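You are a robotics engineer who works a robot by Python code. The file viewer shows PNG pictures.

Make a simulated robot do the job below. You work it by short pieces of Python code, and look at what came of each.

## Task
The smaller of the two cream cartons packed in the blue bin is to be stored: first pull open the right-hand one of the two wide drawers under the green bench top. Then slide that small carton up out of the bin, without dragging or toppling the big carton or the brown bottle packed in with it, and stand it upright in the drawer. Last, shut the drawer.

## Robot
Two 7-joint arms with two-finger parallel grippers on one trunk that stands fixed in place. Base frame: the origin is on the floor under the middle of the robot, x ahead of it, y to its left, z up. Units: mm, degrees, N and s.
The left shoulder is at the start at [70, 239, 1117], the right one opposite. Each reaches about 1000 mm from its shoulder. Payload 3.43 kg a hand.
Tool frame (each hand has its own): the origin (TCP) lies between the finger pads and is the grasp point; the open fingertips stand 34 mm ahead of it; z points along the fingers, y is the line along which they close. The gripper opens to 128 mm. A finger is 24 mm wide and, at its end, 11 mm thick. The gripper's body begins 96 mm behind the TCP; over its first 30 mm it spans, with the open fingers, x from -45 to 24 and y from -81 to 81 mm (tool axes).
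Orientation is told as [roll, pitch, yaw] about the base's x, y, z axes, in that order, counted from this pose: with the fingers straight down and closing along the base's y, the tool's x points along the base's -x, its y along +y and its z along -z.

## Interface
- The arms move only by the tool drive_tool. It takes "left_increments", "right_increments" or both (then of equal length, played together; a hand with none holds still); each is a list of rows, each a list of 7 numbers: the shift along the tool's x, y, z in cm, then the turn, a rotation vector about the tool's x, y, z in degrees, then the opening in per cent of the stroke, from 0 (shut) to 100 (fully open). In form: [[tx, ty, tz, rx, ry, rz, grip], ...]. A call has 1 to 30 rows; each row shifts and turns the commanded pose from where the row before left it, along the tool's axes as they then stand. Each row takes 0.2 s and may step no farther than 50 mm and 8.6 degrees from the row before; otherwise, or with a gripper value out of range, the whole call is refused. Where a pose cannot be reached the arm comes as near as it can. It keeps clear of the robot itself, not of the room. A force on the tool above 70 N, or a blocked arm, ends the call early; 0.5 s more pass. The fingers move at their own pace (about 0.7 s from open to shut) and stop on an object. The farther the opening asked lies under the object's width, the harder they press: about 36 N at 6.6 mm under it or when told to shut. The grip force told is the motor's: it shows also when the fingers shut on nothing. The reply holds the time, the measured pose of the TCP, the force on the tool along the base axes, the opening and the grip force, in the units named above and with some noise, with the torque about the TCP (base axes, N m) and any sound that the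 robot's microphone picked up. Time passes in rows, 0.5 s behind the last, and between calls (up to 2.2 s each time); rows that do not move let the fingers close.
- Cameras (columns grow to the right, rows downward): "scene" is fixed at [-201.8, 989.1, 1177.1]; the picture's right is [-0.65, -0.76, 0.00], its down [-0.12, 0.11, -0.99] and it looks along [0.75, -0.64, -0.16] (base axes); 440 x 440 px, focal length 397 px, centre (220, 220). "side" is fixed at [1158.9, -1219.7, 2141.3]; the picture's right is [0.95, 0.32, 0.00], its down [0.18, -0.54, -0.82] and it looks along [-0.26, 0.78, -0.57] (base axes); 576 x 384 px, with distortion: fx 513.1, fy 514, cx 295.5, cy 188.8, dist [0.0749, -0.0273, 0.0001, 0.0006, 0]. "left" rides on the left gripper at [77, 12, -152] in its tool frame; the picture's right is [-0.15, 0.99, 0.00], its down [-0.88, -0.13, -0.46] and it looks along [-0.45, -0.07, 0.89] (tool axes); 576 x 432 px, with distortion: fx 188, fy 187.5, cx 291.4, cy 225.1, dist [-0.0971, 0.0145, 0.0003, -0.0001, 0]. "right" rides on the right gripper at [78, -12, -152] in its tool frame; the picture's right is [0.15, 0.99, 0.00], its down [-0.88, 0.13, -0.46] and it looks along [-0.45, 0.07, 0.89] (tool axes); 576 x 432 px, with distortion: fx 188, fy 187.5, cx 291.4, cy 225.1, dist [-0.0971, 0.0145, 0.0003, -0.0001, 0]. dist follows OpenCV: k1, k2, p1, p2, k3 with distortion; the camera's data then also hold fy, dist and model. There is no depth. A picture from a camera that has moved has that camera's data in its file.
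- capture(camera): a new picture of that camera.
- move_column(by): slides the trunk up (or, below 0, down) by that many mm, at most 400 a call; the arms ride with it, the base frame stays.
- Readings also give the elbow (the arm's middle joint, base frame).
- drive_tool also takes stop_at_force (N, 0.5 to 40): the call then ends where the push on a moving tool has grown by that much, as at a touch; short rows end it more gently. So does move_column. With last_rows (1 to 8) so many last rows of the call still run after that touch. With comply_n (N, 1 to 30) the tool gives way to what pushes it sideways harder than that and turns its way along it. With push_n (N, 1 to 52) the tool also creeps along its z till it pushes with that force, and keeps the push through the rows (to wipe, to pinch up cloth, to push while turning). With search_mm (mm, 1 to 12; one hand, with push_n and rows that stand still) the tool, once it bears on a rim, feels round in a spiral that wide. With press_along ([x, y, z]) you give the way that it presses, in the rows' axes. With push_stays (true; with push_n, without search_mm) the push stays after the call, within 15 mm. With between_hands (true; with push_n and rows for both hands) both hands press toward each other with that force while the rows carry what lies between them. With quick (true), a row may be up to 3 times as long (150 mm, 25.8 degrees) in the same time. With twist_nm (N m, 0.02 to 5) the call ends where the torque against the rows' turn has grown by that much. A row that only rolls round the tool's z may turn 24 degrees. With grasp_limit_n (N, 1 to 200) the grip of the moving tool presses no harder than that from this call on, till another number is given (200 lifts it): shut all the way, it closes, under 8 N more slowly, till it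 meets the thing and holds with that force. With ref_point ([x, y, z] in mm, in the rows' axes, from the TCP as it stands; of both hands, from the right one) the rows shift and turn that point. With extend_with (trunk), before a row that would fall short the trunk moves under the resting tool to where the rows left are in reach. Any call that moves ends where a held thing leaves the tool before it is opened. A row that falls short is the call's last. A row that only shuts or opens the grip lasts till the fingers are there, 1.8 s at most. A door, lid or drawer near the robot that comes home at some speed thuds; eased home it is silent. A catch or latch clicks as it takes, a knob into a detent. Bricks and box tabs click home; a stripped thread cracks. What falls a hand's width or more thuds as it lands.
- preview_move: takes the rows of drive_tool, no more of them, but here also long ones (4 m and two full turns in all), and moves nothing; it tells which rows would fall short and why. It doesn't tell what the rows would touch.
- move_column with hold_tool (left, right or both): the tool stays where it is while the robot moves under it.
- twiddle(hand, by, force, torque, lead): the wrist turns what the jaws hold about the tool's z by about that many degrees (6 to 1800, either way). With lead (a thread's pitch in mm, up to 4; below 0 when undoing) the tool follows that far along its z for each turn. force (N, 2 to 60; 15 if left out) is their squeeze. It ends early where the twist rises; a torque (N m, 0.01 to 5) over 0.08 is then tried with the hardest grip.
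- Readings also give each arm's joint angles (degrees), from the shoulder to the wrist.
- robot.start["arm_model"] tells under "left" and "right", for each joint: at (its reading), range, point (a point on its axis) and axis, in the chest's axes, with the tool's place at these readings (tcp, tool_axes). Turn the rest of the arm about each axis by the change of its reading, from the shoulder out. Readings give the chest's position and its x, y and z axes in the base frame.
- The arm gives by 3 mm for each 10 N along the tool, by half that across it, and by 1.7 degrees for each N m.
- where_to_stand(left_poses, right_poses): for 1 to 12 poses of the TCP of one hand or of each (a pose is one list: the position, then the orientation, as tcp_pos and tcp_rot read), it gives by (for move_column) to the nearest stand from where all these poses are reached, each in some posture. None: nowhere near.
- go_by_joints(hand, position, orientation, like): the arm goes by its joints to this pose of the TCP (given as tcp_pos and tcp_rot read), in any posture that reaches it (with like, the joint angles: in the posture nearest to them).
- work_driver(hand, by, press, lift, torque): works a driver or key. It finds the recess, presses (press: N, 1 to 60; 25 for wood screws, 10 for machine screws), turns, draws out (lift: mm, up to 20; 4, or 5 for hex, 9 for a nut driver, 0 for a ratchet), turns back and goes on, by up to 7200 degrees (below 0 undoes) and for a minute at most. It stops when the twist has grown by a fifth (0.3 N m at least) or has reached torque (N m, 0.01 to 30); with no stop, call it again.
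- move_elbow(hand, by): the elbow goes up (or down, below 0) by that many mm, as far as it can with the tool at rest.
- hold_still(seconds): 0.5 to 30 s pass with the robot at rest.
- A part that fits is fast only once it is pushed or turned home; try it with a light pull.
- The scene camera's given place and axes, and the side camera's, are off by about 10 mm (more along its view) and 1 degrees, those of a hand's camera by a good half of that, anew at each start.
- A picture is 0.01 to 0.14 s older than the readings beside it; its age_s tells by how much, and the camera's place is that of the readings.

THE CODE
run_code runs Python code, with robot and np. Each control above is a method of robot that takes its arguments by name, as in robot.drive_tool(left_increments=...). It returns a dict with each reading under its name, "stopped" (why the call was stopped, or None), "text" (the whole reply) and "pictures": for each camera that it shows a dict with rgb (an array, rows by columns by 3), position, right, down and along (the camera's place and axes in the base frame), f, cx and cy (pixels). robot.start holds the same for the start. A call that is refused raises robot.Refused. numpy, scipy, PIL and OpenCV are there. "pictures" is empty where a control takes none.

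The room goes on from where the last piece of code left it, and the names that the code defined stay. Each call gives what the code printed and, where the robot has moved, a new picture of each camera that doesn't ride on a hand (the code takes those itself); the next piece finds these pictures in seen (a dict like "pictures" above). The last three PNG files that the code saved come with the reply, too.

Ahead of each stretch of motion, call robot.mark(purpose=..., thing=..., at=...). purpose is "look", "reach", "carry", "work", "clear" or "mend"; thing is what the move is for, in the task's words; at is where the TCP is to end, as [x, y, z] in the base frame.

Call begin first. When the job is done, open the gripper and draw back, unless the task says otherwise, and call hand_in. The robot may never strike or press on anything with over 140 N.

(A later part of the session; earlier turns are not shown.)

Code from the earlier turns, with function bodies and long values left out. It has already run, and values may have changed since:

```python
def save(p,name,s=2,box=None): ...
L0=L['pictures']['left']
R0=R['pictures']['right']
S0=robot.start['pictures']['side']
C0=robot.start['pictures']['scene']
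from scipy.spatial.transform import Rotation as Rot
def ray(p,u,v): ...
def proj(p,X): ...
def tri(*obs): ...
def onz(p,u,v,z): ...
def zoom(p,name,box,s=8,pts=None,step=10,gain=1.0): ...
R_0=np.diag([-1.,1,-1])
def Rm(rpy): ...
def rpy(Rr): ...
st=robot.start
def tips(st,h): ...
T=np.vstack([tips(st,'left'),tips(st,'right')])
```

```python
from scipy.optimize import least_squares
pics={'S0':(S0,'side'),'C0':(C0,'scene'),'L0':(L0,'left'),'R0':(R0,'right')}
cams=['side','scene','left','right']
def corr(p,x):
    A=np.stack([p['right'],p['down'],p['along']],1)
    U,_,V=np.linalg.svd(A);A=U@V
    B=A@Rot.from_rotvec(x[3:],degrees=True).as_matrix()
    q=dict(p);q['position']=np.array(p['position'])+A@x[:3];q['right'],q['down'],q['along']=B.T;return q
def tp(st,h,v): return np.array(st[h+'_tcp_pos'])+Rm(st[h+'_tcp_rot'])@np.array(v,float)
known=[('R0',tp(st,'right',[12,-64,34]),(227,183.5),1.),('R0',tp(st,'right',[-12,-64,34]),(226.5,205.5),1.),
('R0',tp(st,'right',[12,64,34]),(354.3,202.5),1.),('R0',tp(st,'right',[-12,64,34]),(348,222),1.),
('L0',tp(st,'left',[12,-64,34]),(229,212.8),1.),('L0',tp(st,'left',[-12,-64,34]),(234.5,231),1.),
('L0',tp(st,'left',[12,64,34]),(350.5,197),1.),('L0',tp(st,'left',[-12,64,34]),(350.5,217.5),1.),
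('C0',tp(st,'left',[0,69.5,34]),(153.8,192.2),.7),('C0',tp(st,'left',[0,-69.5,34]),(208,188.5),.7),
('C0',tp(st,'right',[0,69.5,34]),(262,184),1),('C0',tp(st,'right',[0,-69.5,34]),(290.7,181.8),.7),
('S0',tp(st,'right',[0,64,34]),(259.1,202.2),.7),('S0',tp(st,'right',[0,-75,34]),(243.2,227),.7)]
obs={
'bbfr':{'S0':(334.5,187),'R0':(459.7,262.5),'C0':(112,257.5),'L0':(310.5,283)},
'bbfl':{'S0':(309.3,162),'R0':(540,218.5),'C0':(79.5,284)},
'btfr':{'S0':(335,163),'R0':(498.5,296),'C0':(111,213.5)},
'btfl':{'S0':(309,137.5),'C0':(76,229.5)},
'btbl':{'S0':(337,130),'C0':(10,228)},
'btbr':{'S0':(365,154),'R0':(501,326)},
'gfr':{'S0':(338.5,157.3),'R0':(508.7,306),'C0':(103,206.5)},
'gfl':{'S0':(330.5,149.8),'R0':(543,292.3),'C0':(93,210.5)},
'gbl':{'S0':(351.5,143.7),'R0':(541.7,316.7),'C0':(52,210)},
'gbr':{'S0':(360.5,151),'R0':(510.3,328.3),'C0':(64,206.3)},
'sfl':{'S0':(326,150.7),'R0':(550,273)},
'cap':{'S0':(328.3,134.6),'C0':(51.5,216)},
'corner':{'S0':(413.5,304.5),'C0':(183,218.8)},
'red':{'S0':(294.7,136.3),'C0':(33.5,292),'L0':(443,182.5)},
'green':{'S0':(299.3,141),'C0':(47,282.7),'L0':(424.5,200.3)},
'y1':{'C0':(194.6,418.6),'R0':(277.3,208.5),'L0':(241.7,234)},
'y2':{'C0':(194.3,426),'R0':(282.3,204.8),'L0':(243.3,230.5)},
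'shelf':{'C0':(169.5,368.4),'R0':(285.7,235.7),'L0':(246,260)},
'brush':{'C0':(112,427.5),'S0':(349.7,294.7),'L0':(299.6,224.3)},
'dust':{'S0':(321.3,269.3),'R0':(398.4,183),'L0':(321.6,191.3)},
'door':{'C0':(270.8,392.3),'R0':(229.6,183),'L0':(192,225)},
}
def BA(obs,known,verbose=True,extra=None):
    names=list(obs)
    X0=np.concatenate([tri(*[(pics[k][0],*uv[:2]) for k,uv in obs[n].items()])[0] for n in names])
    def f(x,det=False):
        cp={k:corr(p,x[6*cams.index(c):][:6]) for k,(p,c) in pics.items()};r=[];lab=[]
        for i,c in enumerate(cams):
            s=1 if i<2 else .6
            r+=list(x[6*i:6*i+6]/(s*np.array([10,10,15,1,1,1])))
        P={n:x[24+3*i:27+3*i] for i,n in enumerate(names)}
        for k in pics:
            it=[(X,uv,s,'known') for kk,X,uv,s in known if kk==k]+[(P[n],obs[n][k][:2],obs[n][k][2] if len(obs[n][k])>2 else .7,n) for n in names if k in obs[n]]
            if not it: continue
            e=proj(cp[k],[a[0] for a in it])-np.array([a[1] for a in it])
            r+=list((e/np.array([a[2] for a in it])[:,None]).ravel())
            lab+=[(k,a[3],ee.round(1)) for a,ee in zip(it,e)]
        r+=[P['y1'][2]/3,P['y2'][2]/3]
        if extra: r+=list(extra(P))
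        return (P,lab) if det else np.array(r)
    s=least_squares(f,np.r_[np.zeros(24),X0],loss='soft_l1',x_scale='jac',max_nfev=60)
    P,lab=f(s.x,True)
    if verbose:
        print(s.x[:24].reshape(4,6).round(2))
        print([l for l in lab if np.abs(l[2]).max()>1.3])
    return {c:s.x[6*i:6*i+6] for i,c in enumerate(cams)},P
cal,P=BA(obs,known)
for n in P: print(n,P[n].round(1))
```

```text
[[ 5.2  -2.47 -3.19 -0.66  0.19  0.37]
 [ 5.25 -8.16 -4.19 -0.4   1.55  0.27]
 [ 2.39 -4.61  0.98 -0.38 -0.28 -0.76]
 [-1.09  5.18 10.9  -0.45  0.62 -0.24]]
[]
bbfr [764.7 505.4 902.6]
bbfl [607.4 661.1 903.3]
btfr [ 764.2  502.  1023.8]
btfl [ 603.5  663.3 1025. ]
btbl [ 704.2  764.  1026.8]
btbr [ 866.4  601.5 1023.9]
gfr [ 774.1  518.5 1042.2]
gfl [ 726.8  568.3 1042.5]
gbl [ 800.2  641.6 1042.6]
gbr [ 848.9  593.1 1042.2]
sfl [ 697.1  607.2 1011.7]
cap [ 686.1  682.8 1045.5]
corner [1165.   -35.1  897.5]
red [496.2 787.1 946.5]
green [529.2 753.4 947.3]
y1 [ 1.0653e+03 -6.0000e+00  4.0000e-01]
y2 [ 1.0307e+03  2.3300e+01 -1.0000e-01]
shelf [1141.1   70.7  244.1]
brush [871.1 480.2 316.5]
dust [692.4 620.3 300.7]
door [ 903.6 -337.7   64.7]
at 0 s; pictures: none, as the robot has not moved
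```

```python
def cp(k): p,c=pics[k];return corr(p,cal[c])
S,C,Lc,Rc=cp('S0'),cp('C0'),cp('L0'),cp('R0')
E=[onz(Lc,254,298,901),onz(Lc,365,180,901),onz(Lc,529,0,901),onz(Lc,380,164,901),onz(Rc,420,254.5,901),onz(Rc,575,170,901),onz(Rc,363,283.5,901),onz(C,77,339,901),onz(C,0,426,901),onz(S,413.5,304,901),onz(S,283,160,901)]
E=np.array(E);print(E)
c=E[:,:2].mean(0);u=np.linalg.svd(E[:,:2]-c)[2][0];u*=np.sign(u[0]);print(c,np.degrees(np.arctan2(u[1],u[0])),(E[:,:2]-c)@[-u[1],u[0]])
zoom(C,'a.png',(125,255,175,300),20,gain=1.4,step=5)
zoom(S,'b.png',(315,210,365,255),20,gain=1.4,step=5)
zoom(Lc,'c.png',(240,255,290,300),20,gain=1.4,step=5)
```

```text
[[ 802.2  332.9  901. ]
 [ 487.4  646.1  901. ]
 [ 227.   902.6  901. ]
 [ 457.4  676.6  901. ]
 [ 756.9  373.8  901. ]
 [ 487.6  645.7  901. ]
 [ 870.4  256.9  901. ]
 [ 365.9  767.2  901. ]
 [ 226.9  907.5  901. ]
 [1164.4  -37.   901. ]
 [ 488.7  642.6  901. ]]
[575.89090909 555.9       ] -45.14615920637897 [ 3.15033617  0.88618341 -2.80390763  1.13060582 -0.11641099  0.74584479
 -2.104971    0.16574004  0.58117489 -0.97380728 -0.66078822]
at 0 s; pictures: a.png, b.png, c.png
```

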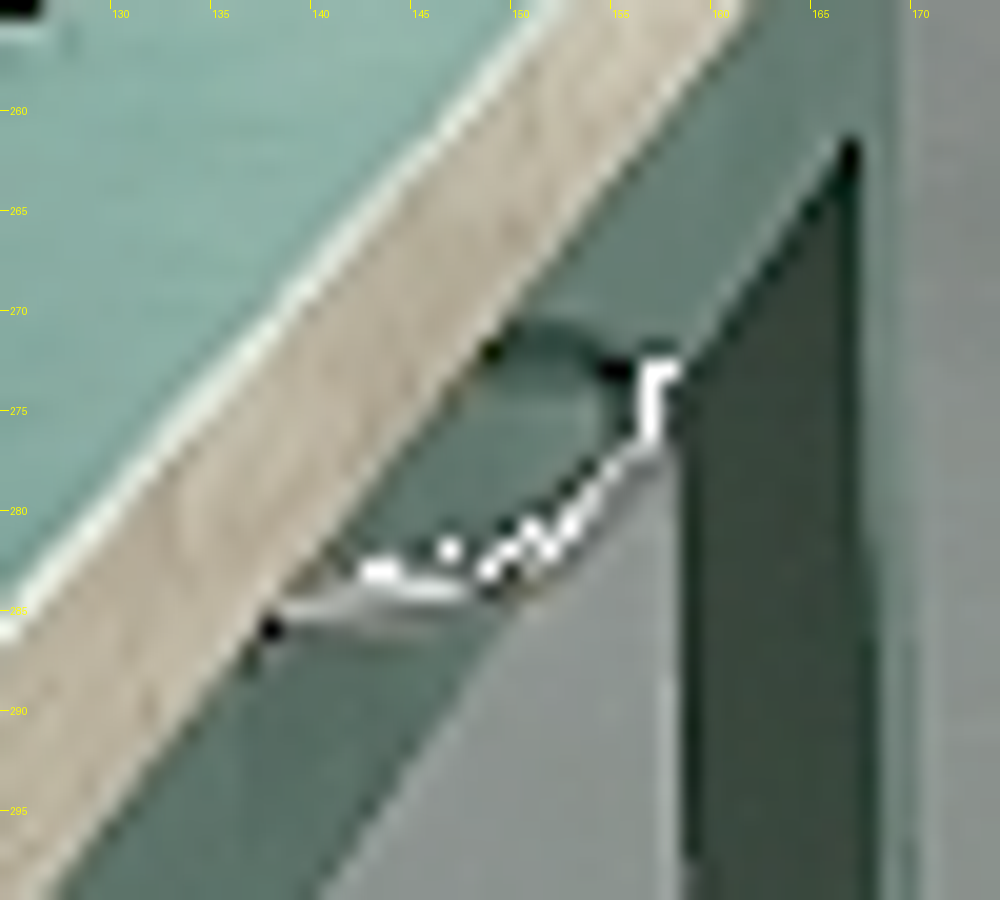

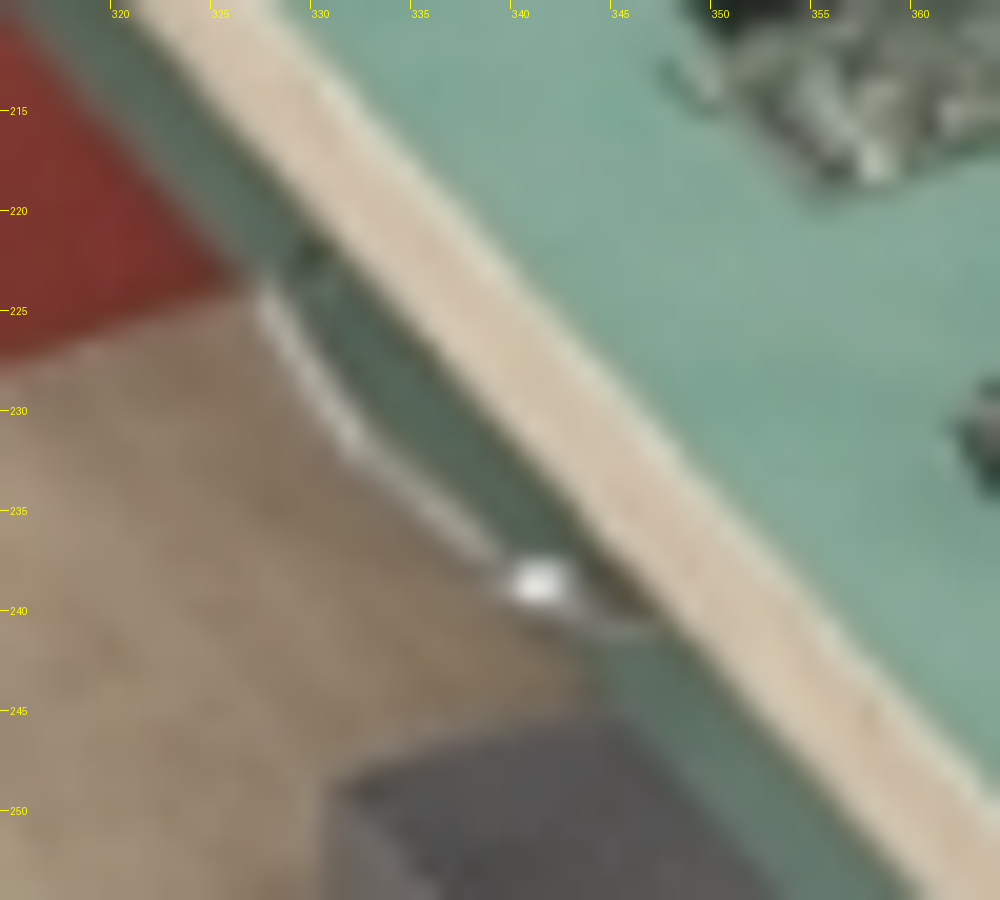

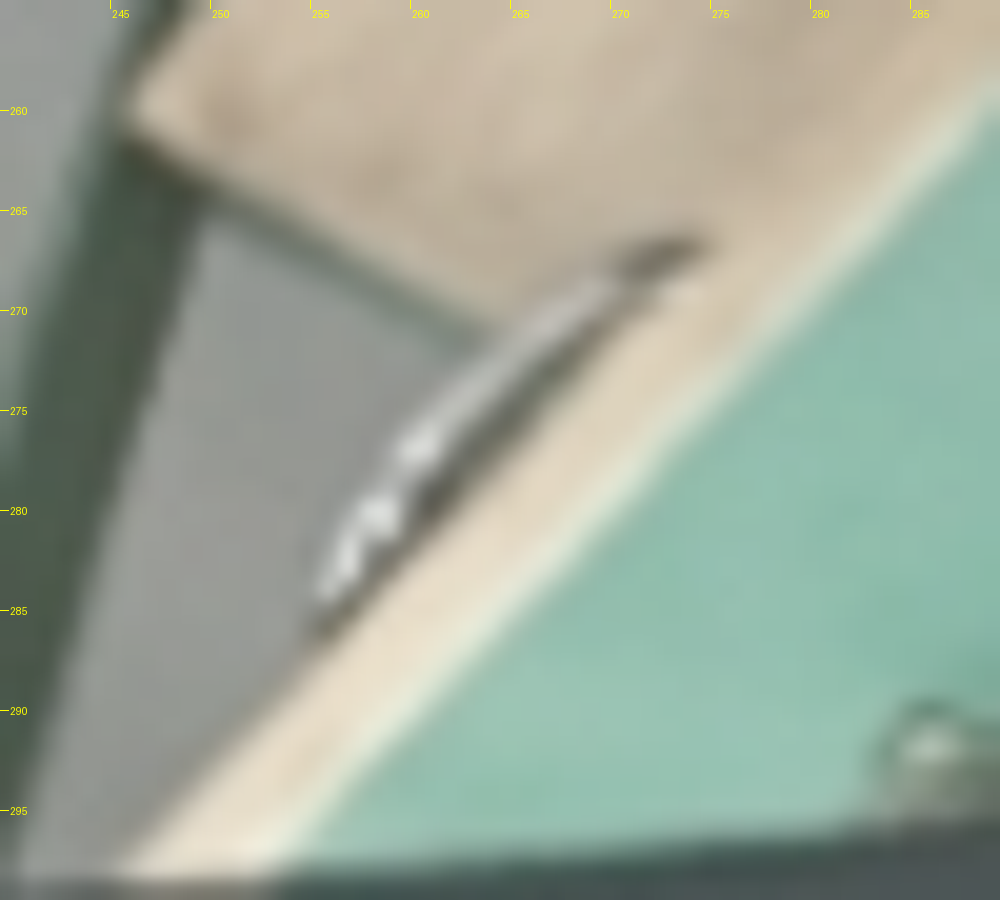

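```python
ang=np.radians(-45.15)
U=np.array([np.cos(ang),np.sin(ang),0]);N=np.array([-np.sin(ang),np.cos(ang),0]);Z=np.array([0,0,1.])
O=N*(np.array([575.9,555.9,0])@N)
B=np.stack([U,N,Z],1)
def tob(X): return ((np.array(X)-O)@B).round(1)
def frb(*b): return O+B@np.array(b,float).ravel()
print(O)
for n in P: print(n,tob(P[n]))
for z in (800,810,820,830,840):
    print(z)
    for nm,cam,pts in (('C',C,[(138,286),(147,283.7),(153,281),(157,276.5),(156,273),(150,271.5)]),('S',S,[(330,221.5),(328,224.5),(332.5,232),(337,236),(341.3,239),(346,240.5)]),('L',Lc,[(274,267),(269,269.5),(264,274),(260.5,277.5),(257,282),(255.3,286)]),('R',Rc,[(371,266.5),(410,245.3),(369.5,261)])):
        print('  ',nm,[tuple(tob(onz(cam,*q,z))[:2].tolist()) for q in pts])
print('gap',[tob(x) for x in [tri((Rc,504,180),(C,94.5,365.3),(S,295,186))[0]]],tri((Rc,504,180),(C,94.5,365.3),(S,295,186)))
print('left drawer corner',tob(tri((Rc,506,176),(C,90.5,369),(S,294,185.5))[0]),tri((Rc,506,176),(C,90.5,369),(S,294,185.5)))
print('right end',tob(tri((C,167,261),(S,403.5,309))[0]),tri((C,167,261),(S,403.5,309)))
```

```text
[567.40388572 564.44071671   0.        ]
bbfr [181.   98.2 902.6]
bbfl [-40.4  96.5 903.3]
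btfr [ 183.    95.5 1023.8]
btfl [ -44.6   95.3 1025. ]
btbl [ -45.   237.7 1026.8]
btbr [ 184.6  238.1 1023.9]
gfr [ 178.4  114.2 1042.2]
gfl [ 109.6  115.7 1042.5]
gbl [ 109.5  219.4 1042.6]
gbr [ 178.2  219.8 1042.2]
sfl [  61.2  122.1 1011.7]
cap [-2.0000e-01  1.6770e+02  1.0455e+03]
corner [8.465e+02 8.000e-01 8.975e+02]
red [-208.1  106.6  946.5]
green [-160.9  106.1  947.3]
y1 [ 7.555e+02 -4.930e+01  4.000e-01]
y2 [ 7.104e+02 -5.320e+01 -1.000e-01]
shelf [754.6  58.5 244.1]
brush [273.9 155.9 316.5]
dust [ 48.5 128.  300.7]
door [ 876.7 -397.9   64.7]
800
   C [(247.8, 47.4), (269.4, 26.1), (295.1, 13.8), (339.3, 11.0), (375.2, 21.8), (390.3, 44.9)]
   S [(263.7, 34.7), (277.0, 17.6), (326.6, 10.2), (356.1, 13.9), (379.6, 19.9), (395.6, 31.8)]
   L [(268.9, 23.4), (288.4, 16.4), (315.8, 13.9), (337.0, 13.2), (363.0, 14.9), (383.6, 20.6)]
   R [(393.5, 58.3), (256.5, 57.4), (388.1, 33.9)]
810
   C [(219.6, 39.7), (240.5, 18.8), (265.6, 6.9), (308.6, 4.2), (343.6, 14.7), (358.3, 37.3)]
   S [(274.3, 28.3), (287.4, 11.3), (336.7, 4.0), (366.0, 7.6), (389.3, 13.5), (405.2, 25.4)]
   L [(261.5, 19.4), (280.5, 12.4), (307.4, 10.0), (328.1, 9.3), (353.6, 11.1), (373.8, 16.5)]
   R [(393.1, 48.2), (259.1, 47.2), (387.8, 24.4)]
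820
   C [(191.1, 32.0), (211.7, 11.7), (236.0, 0.1), (277.9, -2.6), (311.9, 7.6), (326.2, 29.5)]
   S [(284.8, 21.8), (297.9, 4.9), (346.9, -2.3), (375.9, 1.3), (399.0, 7.2), (414.8, 18.9)]
   L [(254.0, 15.3), (272.7, 8.5), (298.9, 6.2), (319.3, 5.4), (344.2, 7.2), (364.0, 12.5)]
   R [(392.7, 38.0), (261.6, 37.1), (387.5, 14.7)]
830
   C [(162.8, 24.2), (182.8, 4.5), (206.4, -6.8), (247.2, -9.5), (280.3, 0.6), (294.2, 21.9)]
   S [(295.4, 15.3), (308.4, -1.4), (356.9, -8.6), (385.8, -5.0), (408.7, 0.8), (424.4, 12.5)]
   L [(246.5, 11.2), (264.8, 4.5), (290.5, 2.3), (310.4, 1.6), (334.7, 3.2), (354.1, 8.5)]
   R [(392.3, 27.9), (264.0, 27.0), (387.2, 5.0)]
840
   C [(134.5, 16.4), (153.8, -2.7), (176.8, -13.7), (216.4, -16.3), (248.7, -6.5), (262.1, 14.2)]
   S [(306.0, 8.9), (318.9, -7.8), (367.1, -14.9), (395.7, -11.4), (418.4, -5.5), (434.0, 6.1)]
   L [(239.0, 7.1), (256.8, 0.6), (282.0, -1.6), (301.5, -2.3), (325.3, -0.7), (344.3, 4.5)]
   R [(391.9, 17.7), (266.5, 16.9), (386.9, -4.6)]
gap [array([-97.3,  54.5, 751. ])] (array([537.4, 671.9, 751. ]), [7.8, 4.9, 3.0])
left drawer corner [-110.3   54.8  746.6] (array([528.5, 681.3, 746.6]), [3.7, 0.2, 3.5])
right end [742.1  58.6 738.4] (array([1132.3,   79.7,  738.4]), [3.0, 3.0])
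at 0 s; pictures: none, as the robot has not moved
```

```python
AM=st['arm_model']
def fk(h,q):
    m=AM[h];Rr=np.eye(3);t=np.zeros(3);pts=[]
    for i in range(7):
        p=np.array(m['point'][i]);a=np.array(m['axis'][i]);a=a/np.linalg.norm(a)
        pts.append(Rr@p+t)
        Ri=Rot.from_rotvec(a*np.radians(q[i]-m['at'][i])).as_matrix()
        t=Rr@(p-Ri@p)+t;Rr=Rr@Ri
    return Rr@np.array(m['tcp'])+t,Rr@np.array(m['tool_axes']).T,np.array(pts)
for q4 in (2,10,15,20,25,30,35,40):
    q=list(AM['left']['at']);q[3]=q4;p=fk('left',q)[2];print(q4,np.linalg.norm(p[5]-p[1]).round(1))
def Rcart(t,lean=0):
    Rr=np.stack([-U,N,-Z],1)
    return Rot.from_rotvec(U*np.radians(lean)).as_matrix()@Rot.from_rotvec(-N*np.radians(t)).as_matrix()@Rr
def Rhand(pitch,s):
    z=N*np.cos(np.radians(pitch))-Z*np.sin(np.radians(pitch));x=s*U
    return np.stack([x,np.cross(z,x),z],1)
print(B.T@Rcart(25),B.T@Rcart(0,5))
def pose(p,Rr): return [float(v) for v in np.r_[p,rpy(Rr)]]
for t in (0,10,15,20,25,30):
    r=robot.where_to_stand(left_poses=[pose(frb(83,167,z),Rcart(t)) for z in (1000,1140)])
    print(t,r['text'])
for s in (1,-1):
  for pt in (0,10,20):
    r=robot.where_to_stand(right_poses=[pose(frb(324,n,805),Rhand(pt,s)) for n in (5,-260)])
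    print(s,pt,r['text'])
```

```text
2 766.1
10 767.9
15 767.1
20 764.9
25 761.3
30 756.3
35 749.8
40 741.9
[[-9.06307787e-01 -5.85856969e-17  4.22618262e-01]
 [ 9.05122247e-17  1.00000000e+00  1.83233876e-17]
 [-4.22618262e-01  1.83233876e-17 -9.06307787e-01]] [[-1.00000000e+00 -1.64708293e-17 -4.97552028e-18]
 [ 5.81746481e-17  9.96194698e-01  8.71557427e-02]
 [ 4.97552028e-18  8.71557427e-02 -9.96194698e-01]]
0 by: None
10 by: None
15 by: None
20 by: None
25 by: None
30 by: None
1 0 by: -200.0
1 10 by: -200.0
1 20 by: -200.0
-1 0 by: -200.0
-1 10 by: -200.0
-1 20 by: -200.0
at 0 s; pictures: scene, side
```

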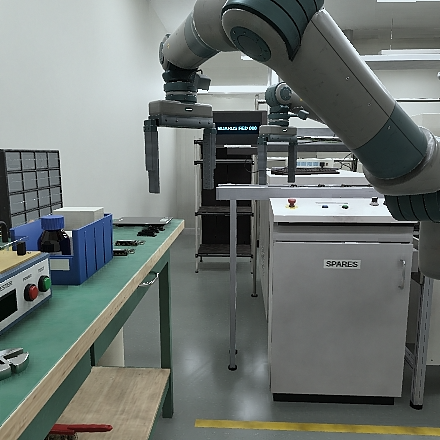

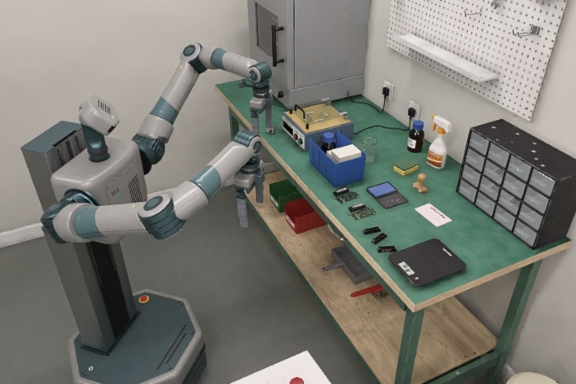

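```python
def chest(st): return np.array(st['chest position']),np.array(st['chest axes']).T
cpos,cR=chest(st)
shL=cpos+cR@np.array(AM['left']['point'][1]);shR=cpos+cR@np.array(AM['right']['point'][1])
print(shL,tob(shL),tob(shR), cpos+cR@fk('left',st['left_joint angles'])[0])
for lean in (0,3,6,10,15,20):
  out=[]
  for t in (0,15,25,35,45):
    Rr=Rcart(t,lean);p=frb(83,167,1000);w=p-236*Rr[:,2]
    r=robot.where_to_stand(left_poses=[pose(p,Rr)])
    out.append((t,round(np.linalg.norm((w-shL)[:2])),r['text']))
  print(lean,out)
def row(p0,Ra,p1,Rb,g):
    return [float(v) for v in np.r_[Ra.T@(p1-p0)/10,Rot.from_matrix(Ra.T@Rb).as_rotvec(degrees=True),g]]
p0=np.array(st['left_tcp_pos']);Ra=Rm(st['left_tcp_rot'])
for t in (0,15,25,35):
    r=robot.preview_move(left_increments=[row(p0,Ra,frb(83,167,905),Rcart(t),100)]);print(t,r['text'])
```

```text
[  69.95612  239.515   1117.63508] [-120.5 -581.8 1117.6] [ 219.  -919.4 1117.7] [ 450.63349964  494.03695263 1143.99296726]
0 [(0, 776, 'by: None'), (15, 762, 'by: None'), (25, 756, 'by: None'), (35, 752, 'by: None'), (45, 750, 'by: None')]
3 [(0, 764, 'by: None'), (15, 751, 'by: None'), (25, 745, 'by: None'), (35, 742, 'by: None'), (45, 741, 'by: None')]
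6 [(0, 752, 'by: None'), (15, 739, 'by: None'), (25, 734, 'by: None'), (35, 732, 'by: None'), (45, 732, 'by: None')]
10 [(0, 737, 'by: None'), (15, 723, 'by: 100.0'), (25, 719, 'by: 0.0'), (35, 718, 'by: 0.0'), (45, 721, 'by: 0.0')]
15 [(0, 717, 'by: 100.0'), (15, 704, 'by: 100.0'), (25, 701, 'by: 0.0'), (35, 702, 'by: 0.0'), (45, 707, 'by: 0.0')]
20 [(0, 698, 'by: 100.0'), (15, 686, 'by: 100.0'), (25, 684, 'by: 0.0'), (35, 686, 'by: 0.0'), (45, 693, 'by: 0.0')]
0 left hand would fall short: row 1 (row 1: joint 1, 2 at its end (1 is at the shoulder); short by 37.0 mm and 4.0 degrees; no clear posture reaches the last pose from here; it does with the tool turned by [21.0, -21.0, 0.0] degrees about the base axes; with extend_with the robot looks for a place from which the rows are in reach)
15 left hand would fall short: row 1 (row 1: joint 1, 5 at its end (1 is at the shoulder); short by 23.0 mm and 3.0 degrees; another posture of the arm reaches the last pose; with extend_with the robot looks for a place from which the rows are in reach)
25 left hand would fall short: row 1 (row 1: joint 1, 5 at its end (1 is at the shoulder); short by 20.0 mm and 3.0 degrees; another posture of the arm reaches the last pose; with extend_with the robot looks for a place from which the rows are in reach)
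35 left hand would fall short: row 1 (row 1: joint 1, 5 at its end (1 is at the shoulder); short by 24.0 mm and 4.0 degrees; another posture of the arm reaches the last pose; with extend_with the robot looks for a place from which the rows are in reach)
at 0 s; pictures: scene, side
```

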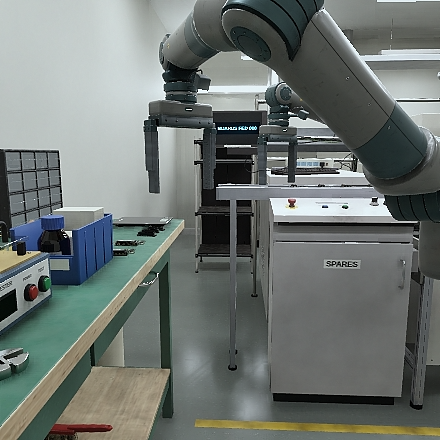

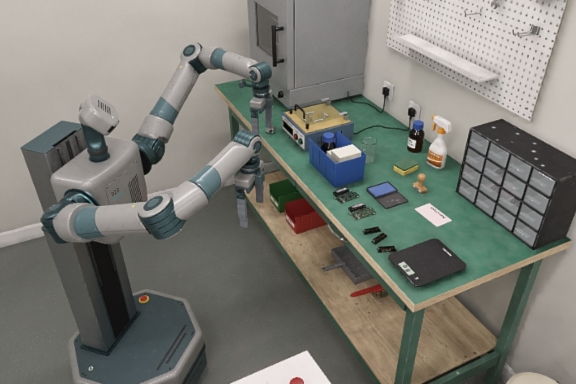

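```python
for z in (970,980,990,1000,1010):
    print(z,'C',[tob(onz(C,*q,z))[:2] for q in [(69,230.3),(70,236.5)]],'R',[tob(onz(Rc,*q,z))[:2] for q in [(550,273),(549.5,281.5),(535.5,287),(530,284)]],'S',[tob(onz(S,*q,z))[:2] for q in [(326,150.7),(330.3,149.5),(330.3,154.8)]])
zoom(C,'a.png',(30,200,90,265),16,gain=1.2,step=5)
zoom(S,'b.png',(312,128,352,168),24,gain=1.2,step=5)
zoom(Lc,'c.png',(350,260,400,295),20,gain=1.2,step=5)
```

```text
970 C [array([215.5, 227.6]), array([135.3, 189.8])] R [array([ 10. , 210.4]), array([  9.9, 248. ]), array([ 44.1, 246.5]), array([ 58.1, 221. ])] S [array([  5.6, 155.4]), array([  5.4, 177.3]), array([ 44. , 155.1])]
980 C [array([166.3, 205.4]), array([ 89.9, 169.4])] R [array([ 22.2, 189.3]), array([ 22.1, 225.7]), array([ 55.2, 224.1]), array([ 68.7, 199.6])] S [array([ 19.9, 147. ]), array([ 19.6, 168.7]), array([ 58. , 146.6])]
990 C [array([117.1, 183.2]), array([ 44.3, 149. ])] R [array([ 34.4, 168.3]), array([ 34.4, 203.4]), array([ 66.2, 201.9]), array([ 79.3, 178.2])] S [array([ 34.2, 138.5]), array([ 33.9, 160.1]), array([ 72. , 138.3])]
1000 C [array([ 67.9, 161.1]), array([ -1.1, 128.6])] R [array([ 46.6, 147.2]), array([ 46.5, 181. ]), array([ 77.3, 179.6]), array([ 89.8, 156.8])] S [array([ 48.5, 130.1]), array([ 48.2, 151.5]), array([ 86. , 129.9])]
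1010 C [array([ 18.8, 138.9]), array([-46.6, 108.1])] R [array([ 58.8, 126.1]), array([ 58.7, 158.7]), array([ 88.3, 157.3]), array([100.5, 135.3])] S [array([ 62.8, 121.6]), array([ 62.5, 142.9]), array([100. , 121.4])]
at 0 s; pictures: a.png, b.png, c.png
```

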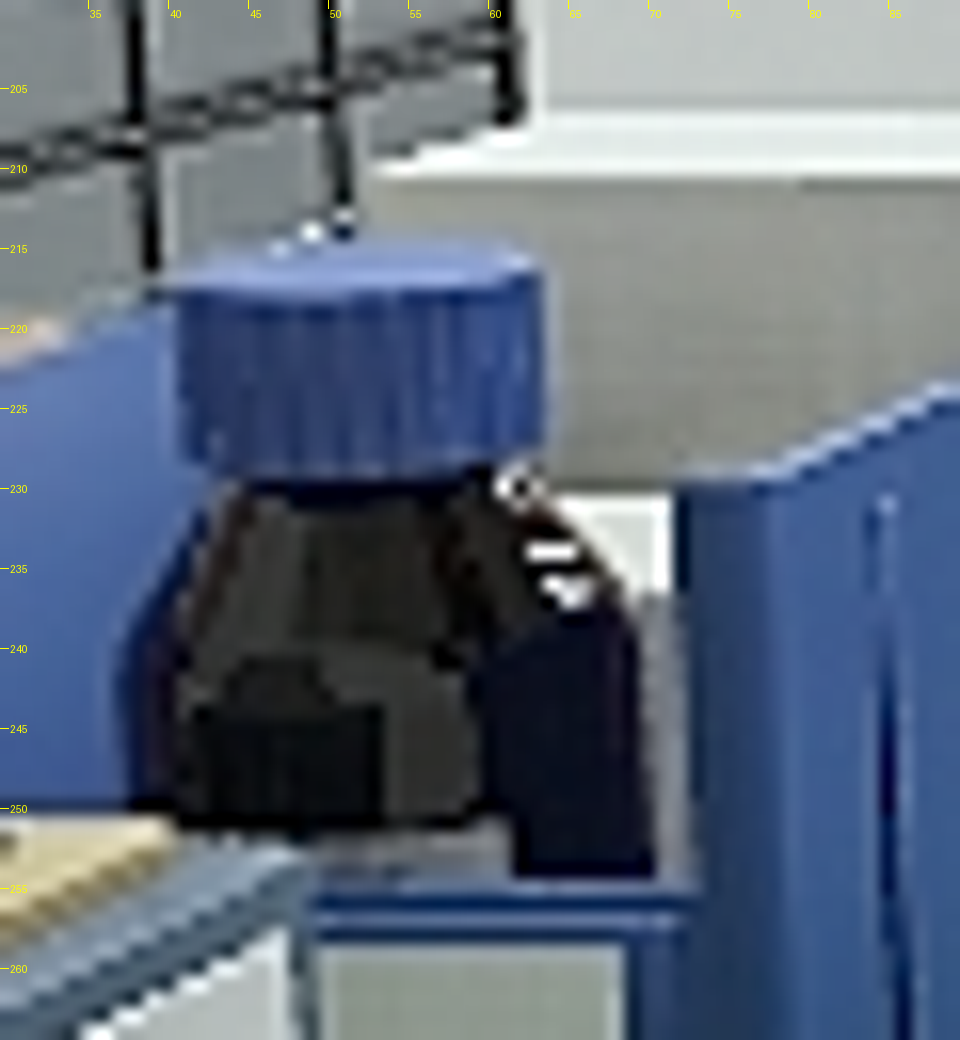

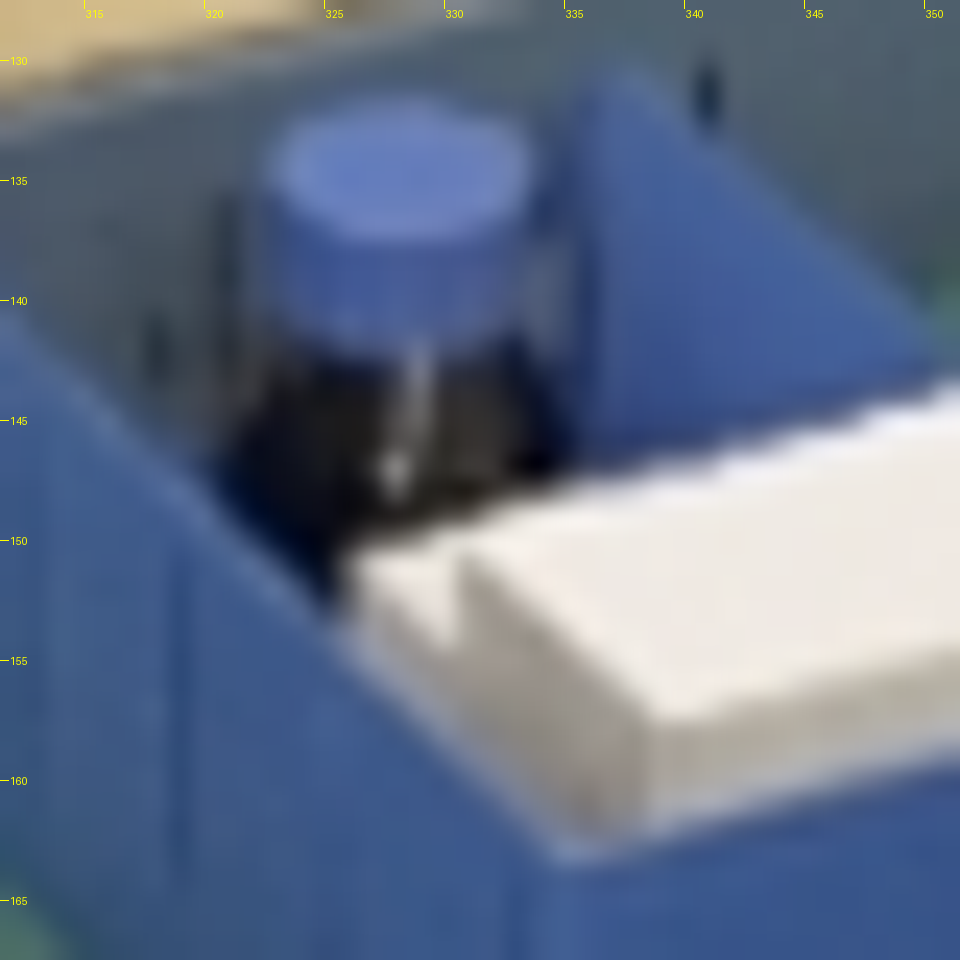

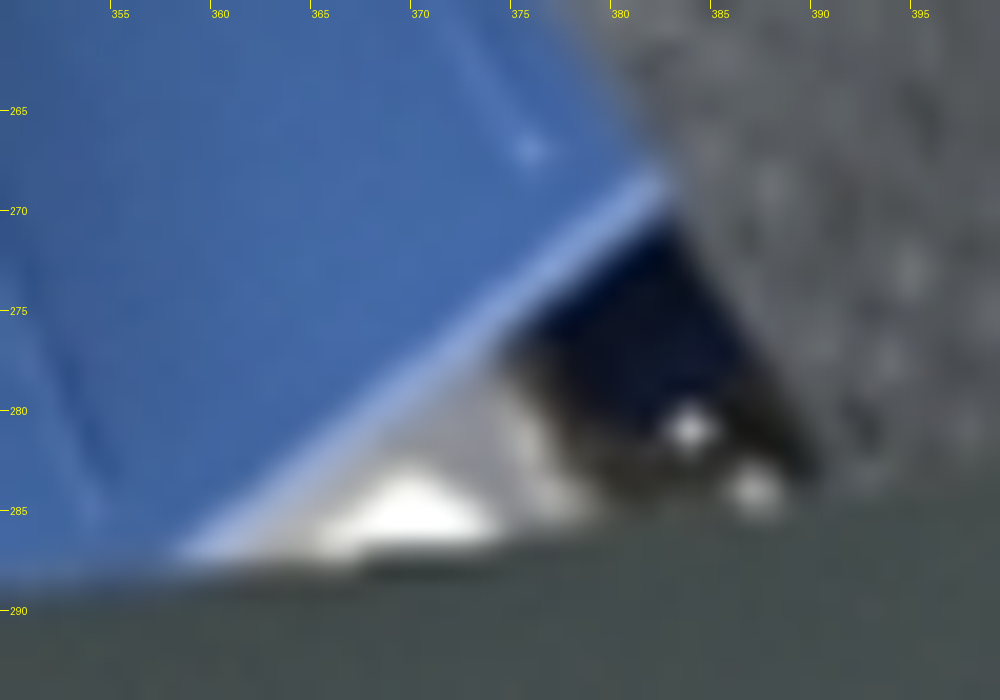

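```python
print(tob(tri((S,326,150.7),(Lc,370,282.3))[0]),tri((S,326,150.7),(Lc,370,282.3))[1])
RG=np.array(AM['left']['range'])
def ik(h,p,Rr,q0,cz=None,wq=0.02,qref=None):
    c=cpos.copy()
    if cz is not None:c[2]=cz
    pc=cR.T@(p-c);Rc_=cR.T@Rr;qref=np.array(q0 if qref is None else qref,float)
    def f(q):
        a,b,_=fk(h,q)
        return np.r_[a-pc,Rot.from_matrix(Rc_.T@b).as_rotvec(degrees=True)*5,wq*(q-qref)]
    s=least_squares(f,np.clip(q0,RG[:,0]+1,RG[:,1]-1),bounds=(RG[:,0],RG[:,1]),max_nfev=60)
    return s.x,np.linalg.norm(s.fun[:6]),c+cR@fk(h,s.x)[2][3]
rng=np.random.default_rng(0)
def sols(h,p,Rr,cz,n=14):
    out=[]
    for i in range(n):
        q,e,el=ik(h,p,Rr,rng.uniform(RG[:,0],RG[:,1]) if i else np.array(st[h+'_joint angles']),cz)
        if e<1.5: out.append((q,e,el))
    for q,e,el in sorted(out,key=lambda a:a[0][0]): print('  ',q.round(0),round(e,2),tob(el))
print('grasp');sols('left',frb(72,169,985),Rcart(25),1250,24)
print('place');sols('left',frb(72,-100,825),Rcart(25),1250)
for s in (1,-1):
    print('R handle',s);sols('right',frb(324,4,805),Rhand(15,s),1117,8)
    print('L handle',s);sols('left',frb(324,4,805),Rhand(15,s),1117,8)
```

```text
[ 35.4 137.5 990.7] [0.3, 0.3]
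grasp
   [  69.   37.    6.   28. -149.   97.  103.] 0.07 [ -75.7 -163.8 1161.6]
   [ 70.  37.   9.  28.  28. -97. -78.] 0.04 [ -72.1 -164.1 1161.8]
   [ 70.  41.  -9.  28.  47. -94. -74.] 0.03 [ -91.3 -161.4 1166.4]
   [ 70.  43. -19.  28.  56. -92. -72.] 0.07 [-100.3 -160.1 1170.6]
   [  70.   34.   20.   28. -164.   99.   99.] 0.01 [ -59.9 -165.6 1162.2]
   [ 71.  44. -26.  28.  63. -91. -71.] 0.01 [-105.9 -159.  1175. ]
   [ 79.  26.  67.  28. -36. -96. -95.] 0.14 [ -16.8 -168.8 1192.8]
   [ 83.  25.  83.  28. 126.  93.  82.] 0.07 [  -9.6 -168.6 1210.4]
   [ 86.  50. -92.  28. -63.  76. 109.] 0.07 [-128.1 -152.8 1226.4]
   [  91.   26.  111.   28.  -84.  -85. -101.] 0.05 [ -12.7 -165.9 1242.9]
   [  98.   32.  147.   28. -124.  -74.  -98.] 0.1 [ -39.5 -160.5 1274.2]
   [  98.   45. -147.   28.  -15.   68.   99.] 0.02 [-105.4 -152.7 1268.3]
place
   [-66. 124.  13. 103. 124.  -9. -39.] 0.1 [-201.9 -165.9 1321.2]
   [ -64.  131.    4.  103. -164.   -6. -106.] 0.02 [-159.9 -164.2 1343.4]
   [   9.   41.    4.  103. -121.   92.  144.] 0.06 [-261.9 -322.4  938.3]
   [  10.   54.  -10.  103. -113.   78.  151.] 0.02 [-307.8 -285.9 1001.5]
   [  17.   16.   28.  103. -147.  115.  121.] 0.02 [-111.  -381.2  870.5]
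   [ 53.  74. -78. 103. -97.  45. 160.] 0.01 [-320.5 -210.8 1166.9]
   [ 66.  74. -94. 103.  86. -41. -19.] 0.03 [-313.1 -202.7 1188.5]
   [  90.   -4.  124.  103.  -67.  -78. -152.] 0.01 [ 185.7 -281.  1228.5]
   [105.  12. 147. 103. 100.  52.  20.] 0.01 [  95.  -218.8 1330.7]
R handle 1
   [ 52. -23. -45.  37.  24. -14. -91.] 0.06 [ 310.4 -560.1  900.2]
   [  71.  -18. -106.   37.  -22.  -14.   22.] 0.03 [ 365.6 -539.   981.8]
L handle 1
   [ 34. -23.  24.  82. 106.  40. -49.] 0.05 [ 164.4 -515.3  802.6]
   [ 45.  23. -52.  82. -28. -89. 172.] 0.02 [ -10.5 -268.1  845.1]
   [ 45.  23. -52.  82. -28. -89. 172.] 0.03 [ -10.5 -268.1  845.1]
   [  84.   25. -122.   82. -161.   92.   37.] 0.01 [  48.  -190.9 1058.6]
R handle -1
   [ 52. -23. -45.  37.  24. -14.  89.] 0.17 [ 310.3 -560.3  899.9]
   [ 52. -23. -45.  37.  24. -14.  89.] 0.07 [ 310.3 -560.2  900.1]
   [  52.  -23.  -45.   37. -156.   14.  -91.] 0.05 [ 310.4 -560.2  900.1]
   [  56.  -20.  -59.   37. -164.   12.  -67.] 0.12 [ 331.9 -558.8  912.9]
   [ 68. -18. -96.  37. 164.  12.   5.] 0.16 [ 364.1 -544.8  964.9]
   [  78.  -22. -129.   37.  -27.  -18. -126.] 0.04 [ 355.8 -524.5 1018. ]
   [  80.  -23. -135.   37.  152.   19.   61.] 0.04 [ 350.  -520.4 1026.8]
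L handle -1
   [ 34. -23.  24.  82. 106.  40. 131.] 0.01 [ 164.4 -515.3  802.6]
   [ 34. -23.  24.  82. -74. -40. -49.] 0.07 [ 164.5 -515.2  802.7]
   [ 45.  23. -52.  82. 152.  89. 172.] 0.01 [ -10.8 -267.9  845.2]
at 0 s; pictures: none, as the robot has not moved
```

```python
from scipy.spatial.transform import Slerp
def cur(r,h): return np.array(r[h+'_tcp_pos'],float),Rm(r[h+'_tcp_rot'])
def bez(Ps,s):
    Ps=np.array(Ps,float)
    while len(Ps)>1: Ps=Ps[:-1]*(1-s)+Ps[1:]*s
    return Ps[0]
def ease(t,a=.3):
    v=1/(1-a)
    return v*t*t/(2*a) if t<a else (1-v*(1-t)**2/(2*a) if t>1-a else v*(t-a/2))
def path(p0,Ra,ctrl,Rb,g0,g1=None,step=40,turn=7.5,nmin=3):
    g1=g0 if g1 is None else g1
    sl=Slerp([0,1],Rot.from_matrix([Ra,Rb]));n=nmin
    while True:
        ss=[min(1,max(0,ease(i/n))) for i in range(n+1)]
        W=[(bez([p0]+list(ctrl),s),sl(s).as_matrix()) for s in ss]
        rows=[row(*W[i],*W[i+1],g1) for i in range(n)]
        a=np.array(rows)
        if np.linalg.norm(a[:,:3],axis=1).max()*10<=step and np.linalg.norm(a[:,3:6],axis=1).max()<=turn: return rows
        n+=1
def show(r,hs=('left','right')):
    print('t',r.get('t'),'stopped',r['stopped'],'chest',r.get('chest position'))
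    for h in hs:
        p,Rr=cur(r,h);print(h,'bench',tob(p),'z',(B.T@Rr[:,2]).round(3),'y',(B.T@Rr[:,1]).round(3),'F',(np.array(r[h+'_ft_force'])@B).round(1),'w',r[h+'_grip_width'],r[h+'_grip_force'],r[h+'_joint angles'])
    for l in r['text'].split('\n'):
        if 'sound' in l.lower() or 'heard' in l.lower(): print(l)
p0,Ra=cur(st,'right')
for s in (1,-1):
  for pt in (0,10,20):
    Rb=Rhand(pt,s);pg=frb(324,12,805)-8*Rb[:,2];pp=pg-90*Rb[:,2]
    rows=path(p0,Ra,[pp],Rb,40)
    allr=rows+[row(pp,Rb,(pp+pg)/2,Rb,40)]*2+[row(pg,Rb,pg-70*N,Rb,0)]*4
    print(s,pt,len(rows),robot.preview_move(right_increments=allr[:30])['text'])
```

```text
1 0 29 right hand would fall short: row 20, 21, 22, 23, 24, 25, 26, 27, 28 (row 20: the arm would meet the robot's body; short by 5.0 mm and 2.0 degrees; another posture of the arm reaches the last pose; with extend_with the robot looks for a place from which the rows are in reach)
1 10 28 right hand would fall short: row 21, 22, 23, 24, 25, 26, 27 (row 21: joint 2, 3, 5 at its end (1 is at the shoulder); short by 19.0 mm and 7.0 degrees; another posture of the arm reaches the last pose; with extend_with the robot looks for a place from which the rows are in reach)
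1 20 28 right hand would fall short: row 23, 24, 25, 26 (row 23: joint 5, 7 at its end (1 is at the shoulder); short by 14.0 mm and 5.0 degrees; another posture of the arm reaches the last pose; with extend_with the robot looks for a place from which the rows are in reach)
-1 0 19 every row is in reach
-1 10 18 every row is in reach
-1 20 16 every row is in reach
at 0 s; pictures: scene, side
```

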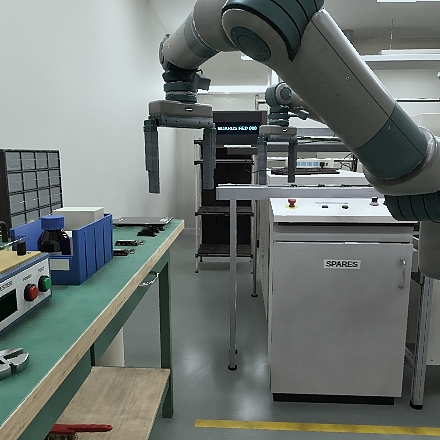

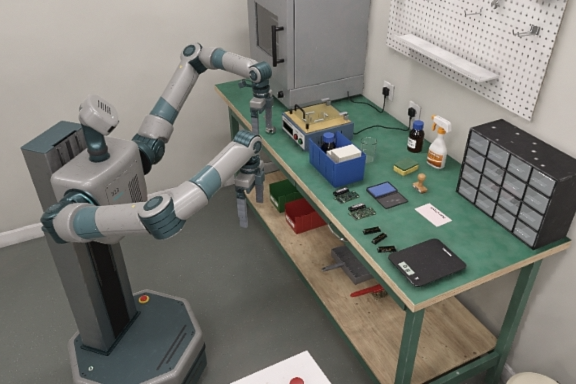

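```python
RH=Rhand(10,-1);pg=frb(324,12,805)-8*RH[:,2];pp=pg-85*RH[:,2]
robot.mark(purpose='reach',thing='handle of the right-hand drawer',at=pg.round().tolist())
r=robot.drive_tool(right_increments=path(p0,Ra,[pp-90*RH[:,2],pp],RH,40,step=48,turn=8));show(r)
cmdR=(pp,RH);r1=r
R1=robot.capture(camera='right')['pictures']['right'];pics['R1']=(R1,'right')
zoom(cp('R1'),'a.png',(0,0,576,432),2,[frb(u,n,805) for u,n in((324,12),(255,55),(393,55))],step=50,gain=1.2)
zoom(cp('R1'),'b.png',(220,100,360,270),6,[frb(u,n,805) for u,n in((324,12),(255,55),(393,55))],gain=1.2)
```

```text
t 6.5 stopped None chest [4.1, 2.7, 1117.4]
left bench [ -30.2 -129.5 1141.3] z [ 0.    -0.002 -1.   ] y [-0.71   0.704 -0.002] F [-0.1  0.4  0.5] w 128.1 0.0 [-6.1, 123.8, 17.4, 104.2, 124.8, -90.3, 21.5]
right bench [325.  -79.7 820.6] z [-0.004  0.985 -0.17 ] y [-0.001  0.17   0.985] F [-0.1  1.  -0.5] w 51.2 0.1 [87.1, -10.2, -131.5, 71.2, -24.3, -42.0, -128.9]
at 7 s; pictures: scene, side, a.png, b.png
```

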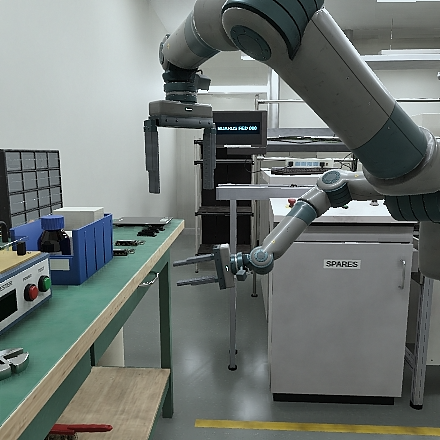

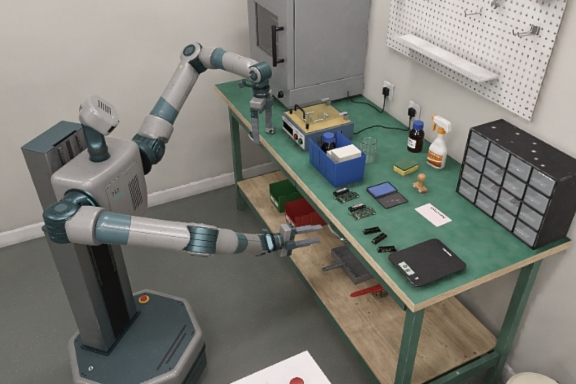

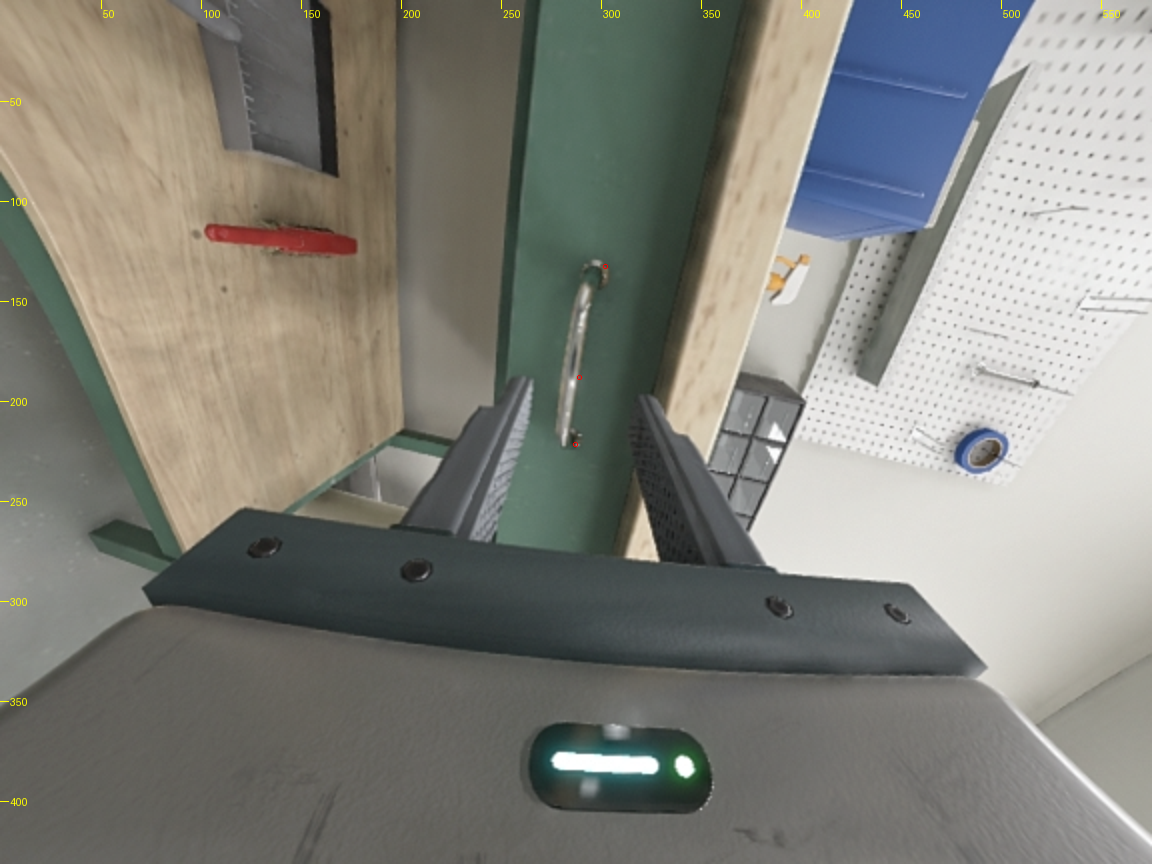

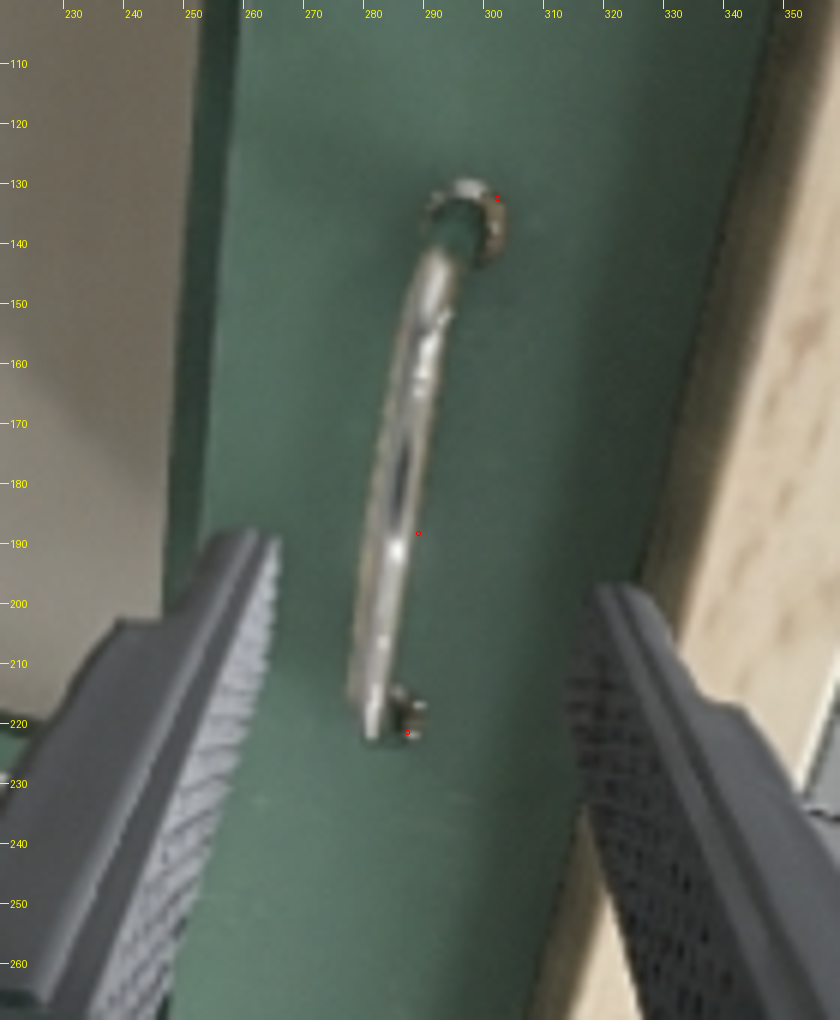

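```python
w=r1['right_grip_width']/2
known+=[('R1',tp(r1,'right',[12,-w,34]),(266,189),1.),('R1',tp(r1,'right',[-12,-w,34]),(264,210),1.5),('R1',tp(r1,'right',[12,w,34]),(318.3,196.5),1.),('R1',tp(r1,'right',[-12,w,34]),(313.5,217),1.5)]
obs['brush']['R1']=(101.5,115.5,1.5);obs['bbfr']['R1']=(391,113,3);obs['btfr']['R1']=(463,113,1.5)
cal,P=BA(obs,known)
S,C,Lc,Rc=cp('S0'),cp('C0'),cp('L0'),cp('R0');c1=cp('R1')
def onn(p,u,v,n):
    o,d=ray(p,u,v);return tob(o+d*(n-(o-O)@N)/(d@N))
for n in (50,55,60):print(n,onn(c1,297,136.5,n),onn(c1,285.5,218.5,n),'front bottom',onn(c1,256.5,140,n))
for n in (8,12,16,20):print(n,onn(c1,284.5,188,n))
for n in (-5,0,5):print(n,'edge top',onn(c1,383,135,n),'edge bottom',onn(c1,347.5,140,n))
for z in (798,801,804):
    print(z,[tob(onz(cam,*q,z))[:2] for cam,q in ((C,(153,281)),(C,(157,276.5)),(S,(332.5,232)),(Lc,(262,276)),(Rc,(371,266.5)),(Rc,(410,245.3)))])
for n in ('bbfr','btfr','gfl','gbl','cap'):print(n,tob(P[n]))
```

```text
[[ 4.53 -2.15 -3.61 -0.65  0.22  0.36]
 [ 4.95 -7.97 -3.94 -0.38  1.56  0.33]
 [ 2.32 -4.83  0.95 -0.44 -0.26 -0.71]
 [-1.95  5.98 10.9  -0.45  0.65 -0.27]]
[('L0', 'bbfr', array([-0.1,  1.5])), ('R1', 'known', array([-0.5,  1.9])), ('R1', 'known', array([-1.8,  0.9])), ('R1', 'known', array([-1.9,  1.6])), ('R1', 'bbfr', array([ -8.4, -20.2]))]
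50 [262.   50.  798.6] [386.8  50.  801. ] front bottom [275.4  50.  742.2]
55 [262.1  55.  797.9] [389.1  55.  800.4] front bottom [275.8  55.  740.5]
60 [262.2  60.  797.3] [391.5  60.  799.8] front bottom [276.1  60.  738.8]
8 [324.5   8.  798.7]
12 [325.7  12.  798. ]
16 [326.9  16.  797.4]
20 [328.   20.  796.8]
-5 edge top [243.1  -5.  894.1] edge bottom [254.9  -5.  859.7]
0 edge top [242.8   0.  895.4] edge bottom [254.9   0.  860.3]
5 edge top [242.5   5.  896.8] edge bottom [254.8   5.  860.8]
798 [array([302.6,  15.7]), array([347. ,  12.8]), array([324.6,  11.9]), array([330.2,  14.6]), array([394.4,  61. ]), array([256.6,  60.1])]
801 [array([293.7,  13.6]), array([337.9,  10.8]), array([327.7,  10. ]), array([327.6,  13.3]), array([394.2,  58.1]), array([257.3,  57.1])]
804 [array([284.7,  11.5]), array([328.6,   8.7]), array([330.7,   8.1]), array([325. ,  12.1]), array([394.1,  55. ]), array([258.1,  54. ])]
bbfr [182.   98.4 903.6]
btfr [ 183.7   95.9 1024. ]
gfl [ 110.2  115.9 1043. ]
gbl [ 110.   219.6 1043.1]
cap [3.000e-01 1.678e+02 1.046e+03]
at 7 s; pictures: none, as the robot has not moved
```

```python
del obs['bbfr']['R1']
pg=frb(325.5,12,799.5)-5*RH[:,2]
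rows=path(*cmdR,[pg],RH,40,step=28)+[[0,0,0,0,0,0,0]]
print(robot.preview_move(right_increments=rows)['text'])
r=robot.drive_tool(right_increments=rows);show(r,['right']);cmdR=(pg,RH)
R2=robot.capture(camera='right')['pictures']['right'];zoom(R2,'a.png',(150,50,450,300),4,gain=1.3,step=50)
```

```text
every row is in reach
t 8.6 stopped None chest [3.8, 2.7, 1117.9]
right bench [326.4   6.3 800.9] z [-0.     0.985 -0.172] y [0.005 0.172 0.985] F [ 0.8 -1.1  1.7] w 11.1 36.0 [71.9, -19.5, -115.2, 35.1, -44.5, -19.1, -126.2]
at 9 s; pictures: scene, side, a.png
```

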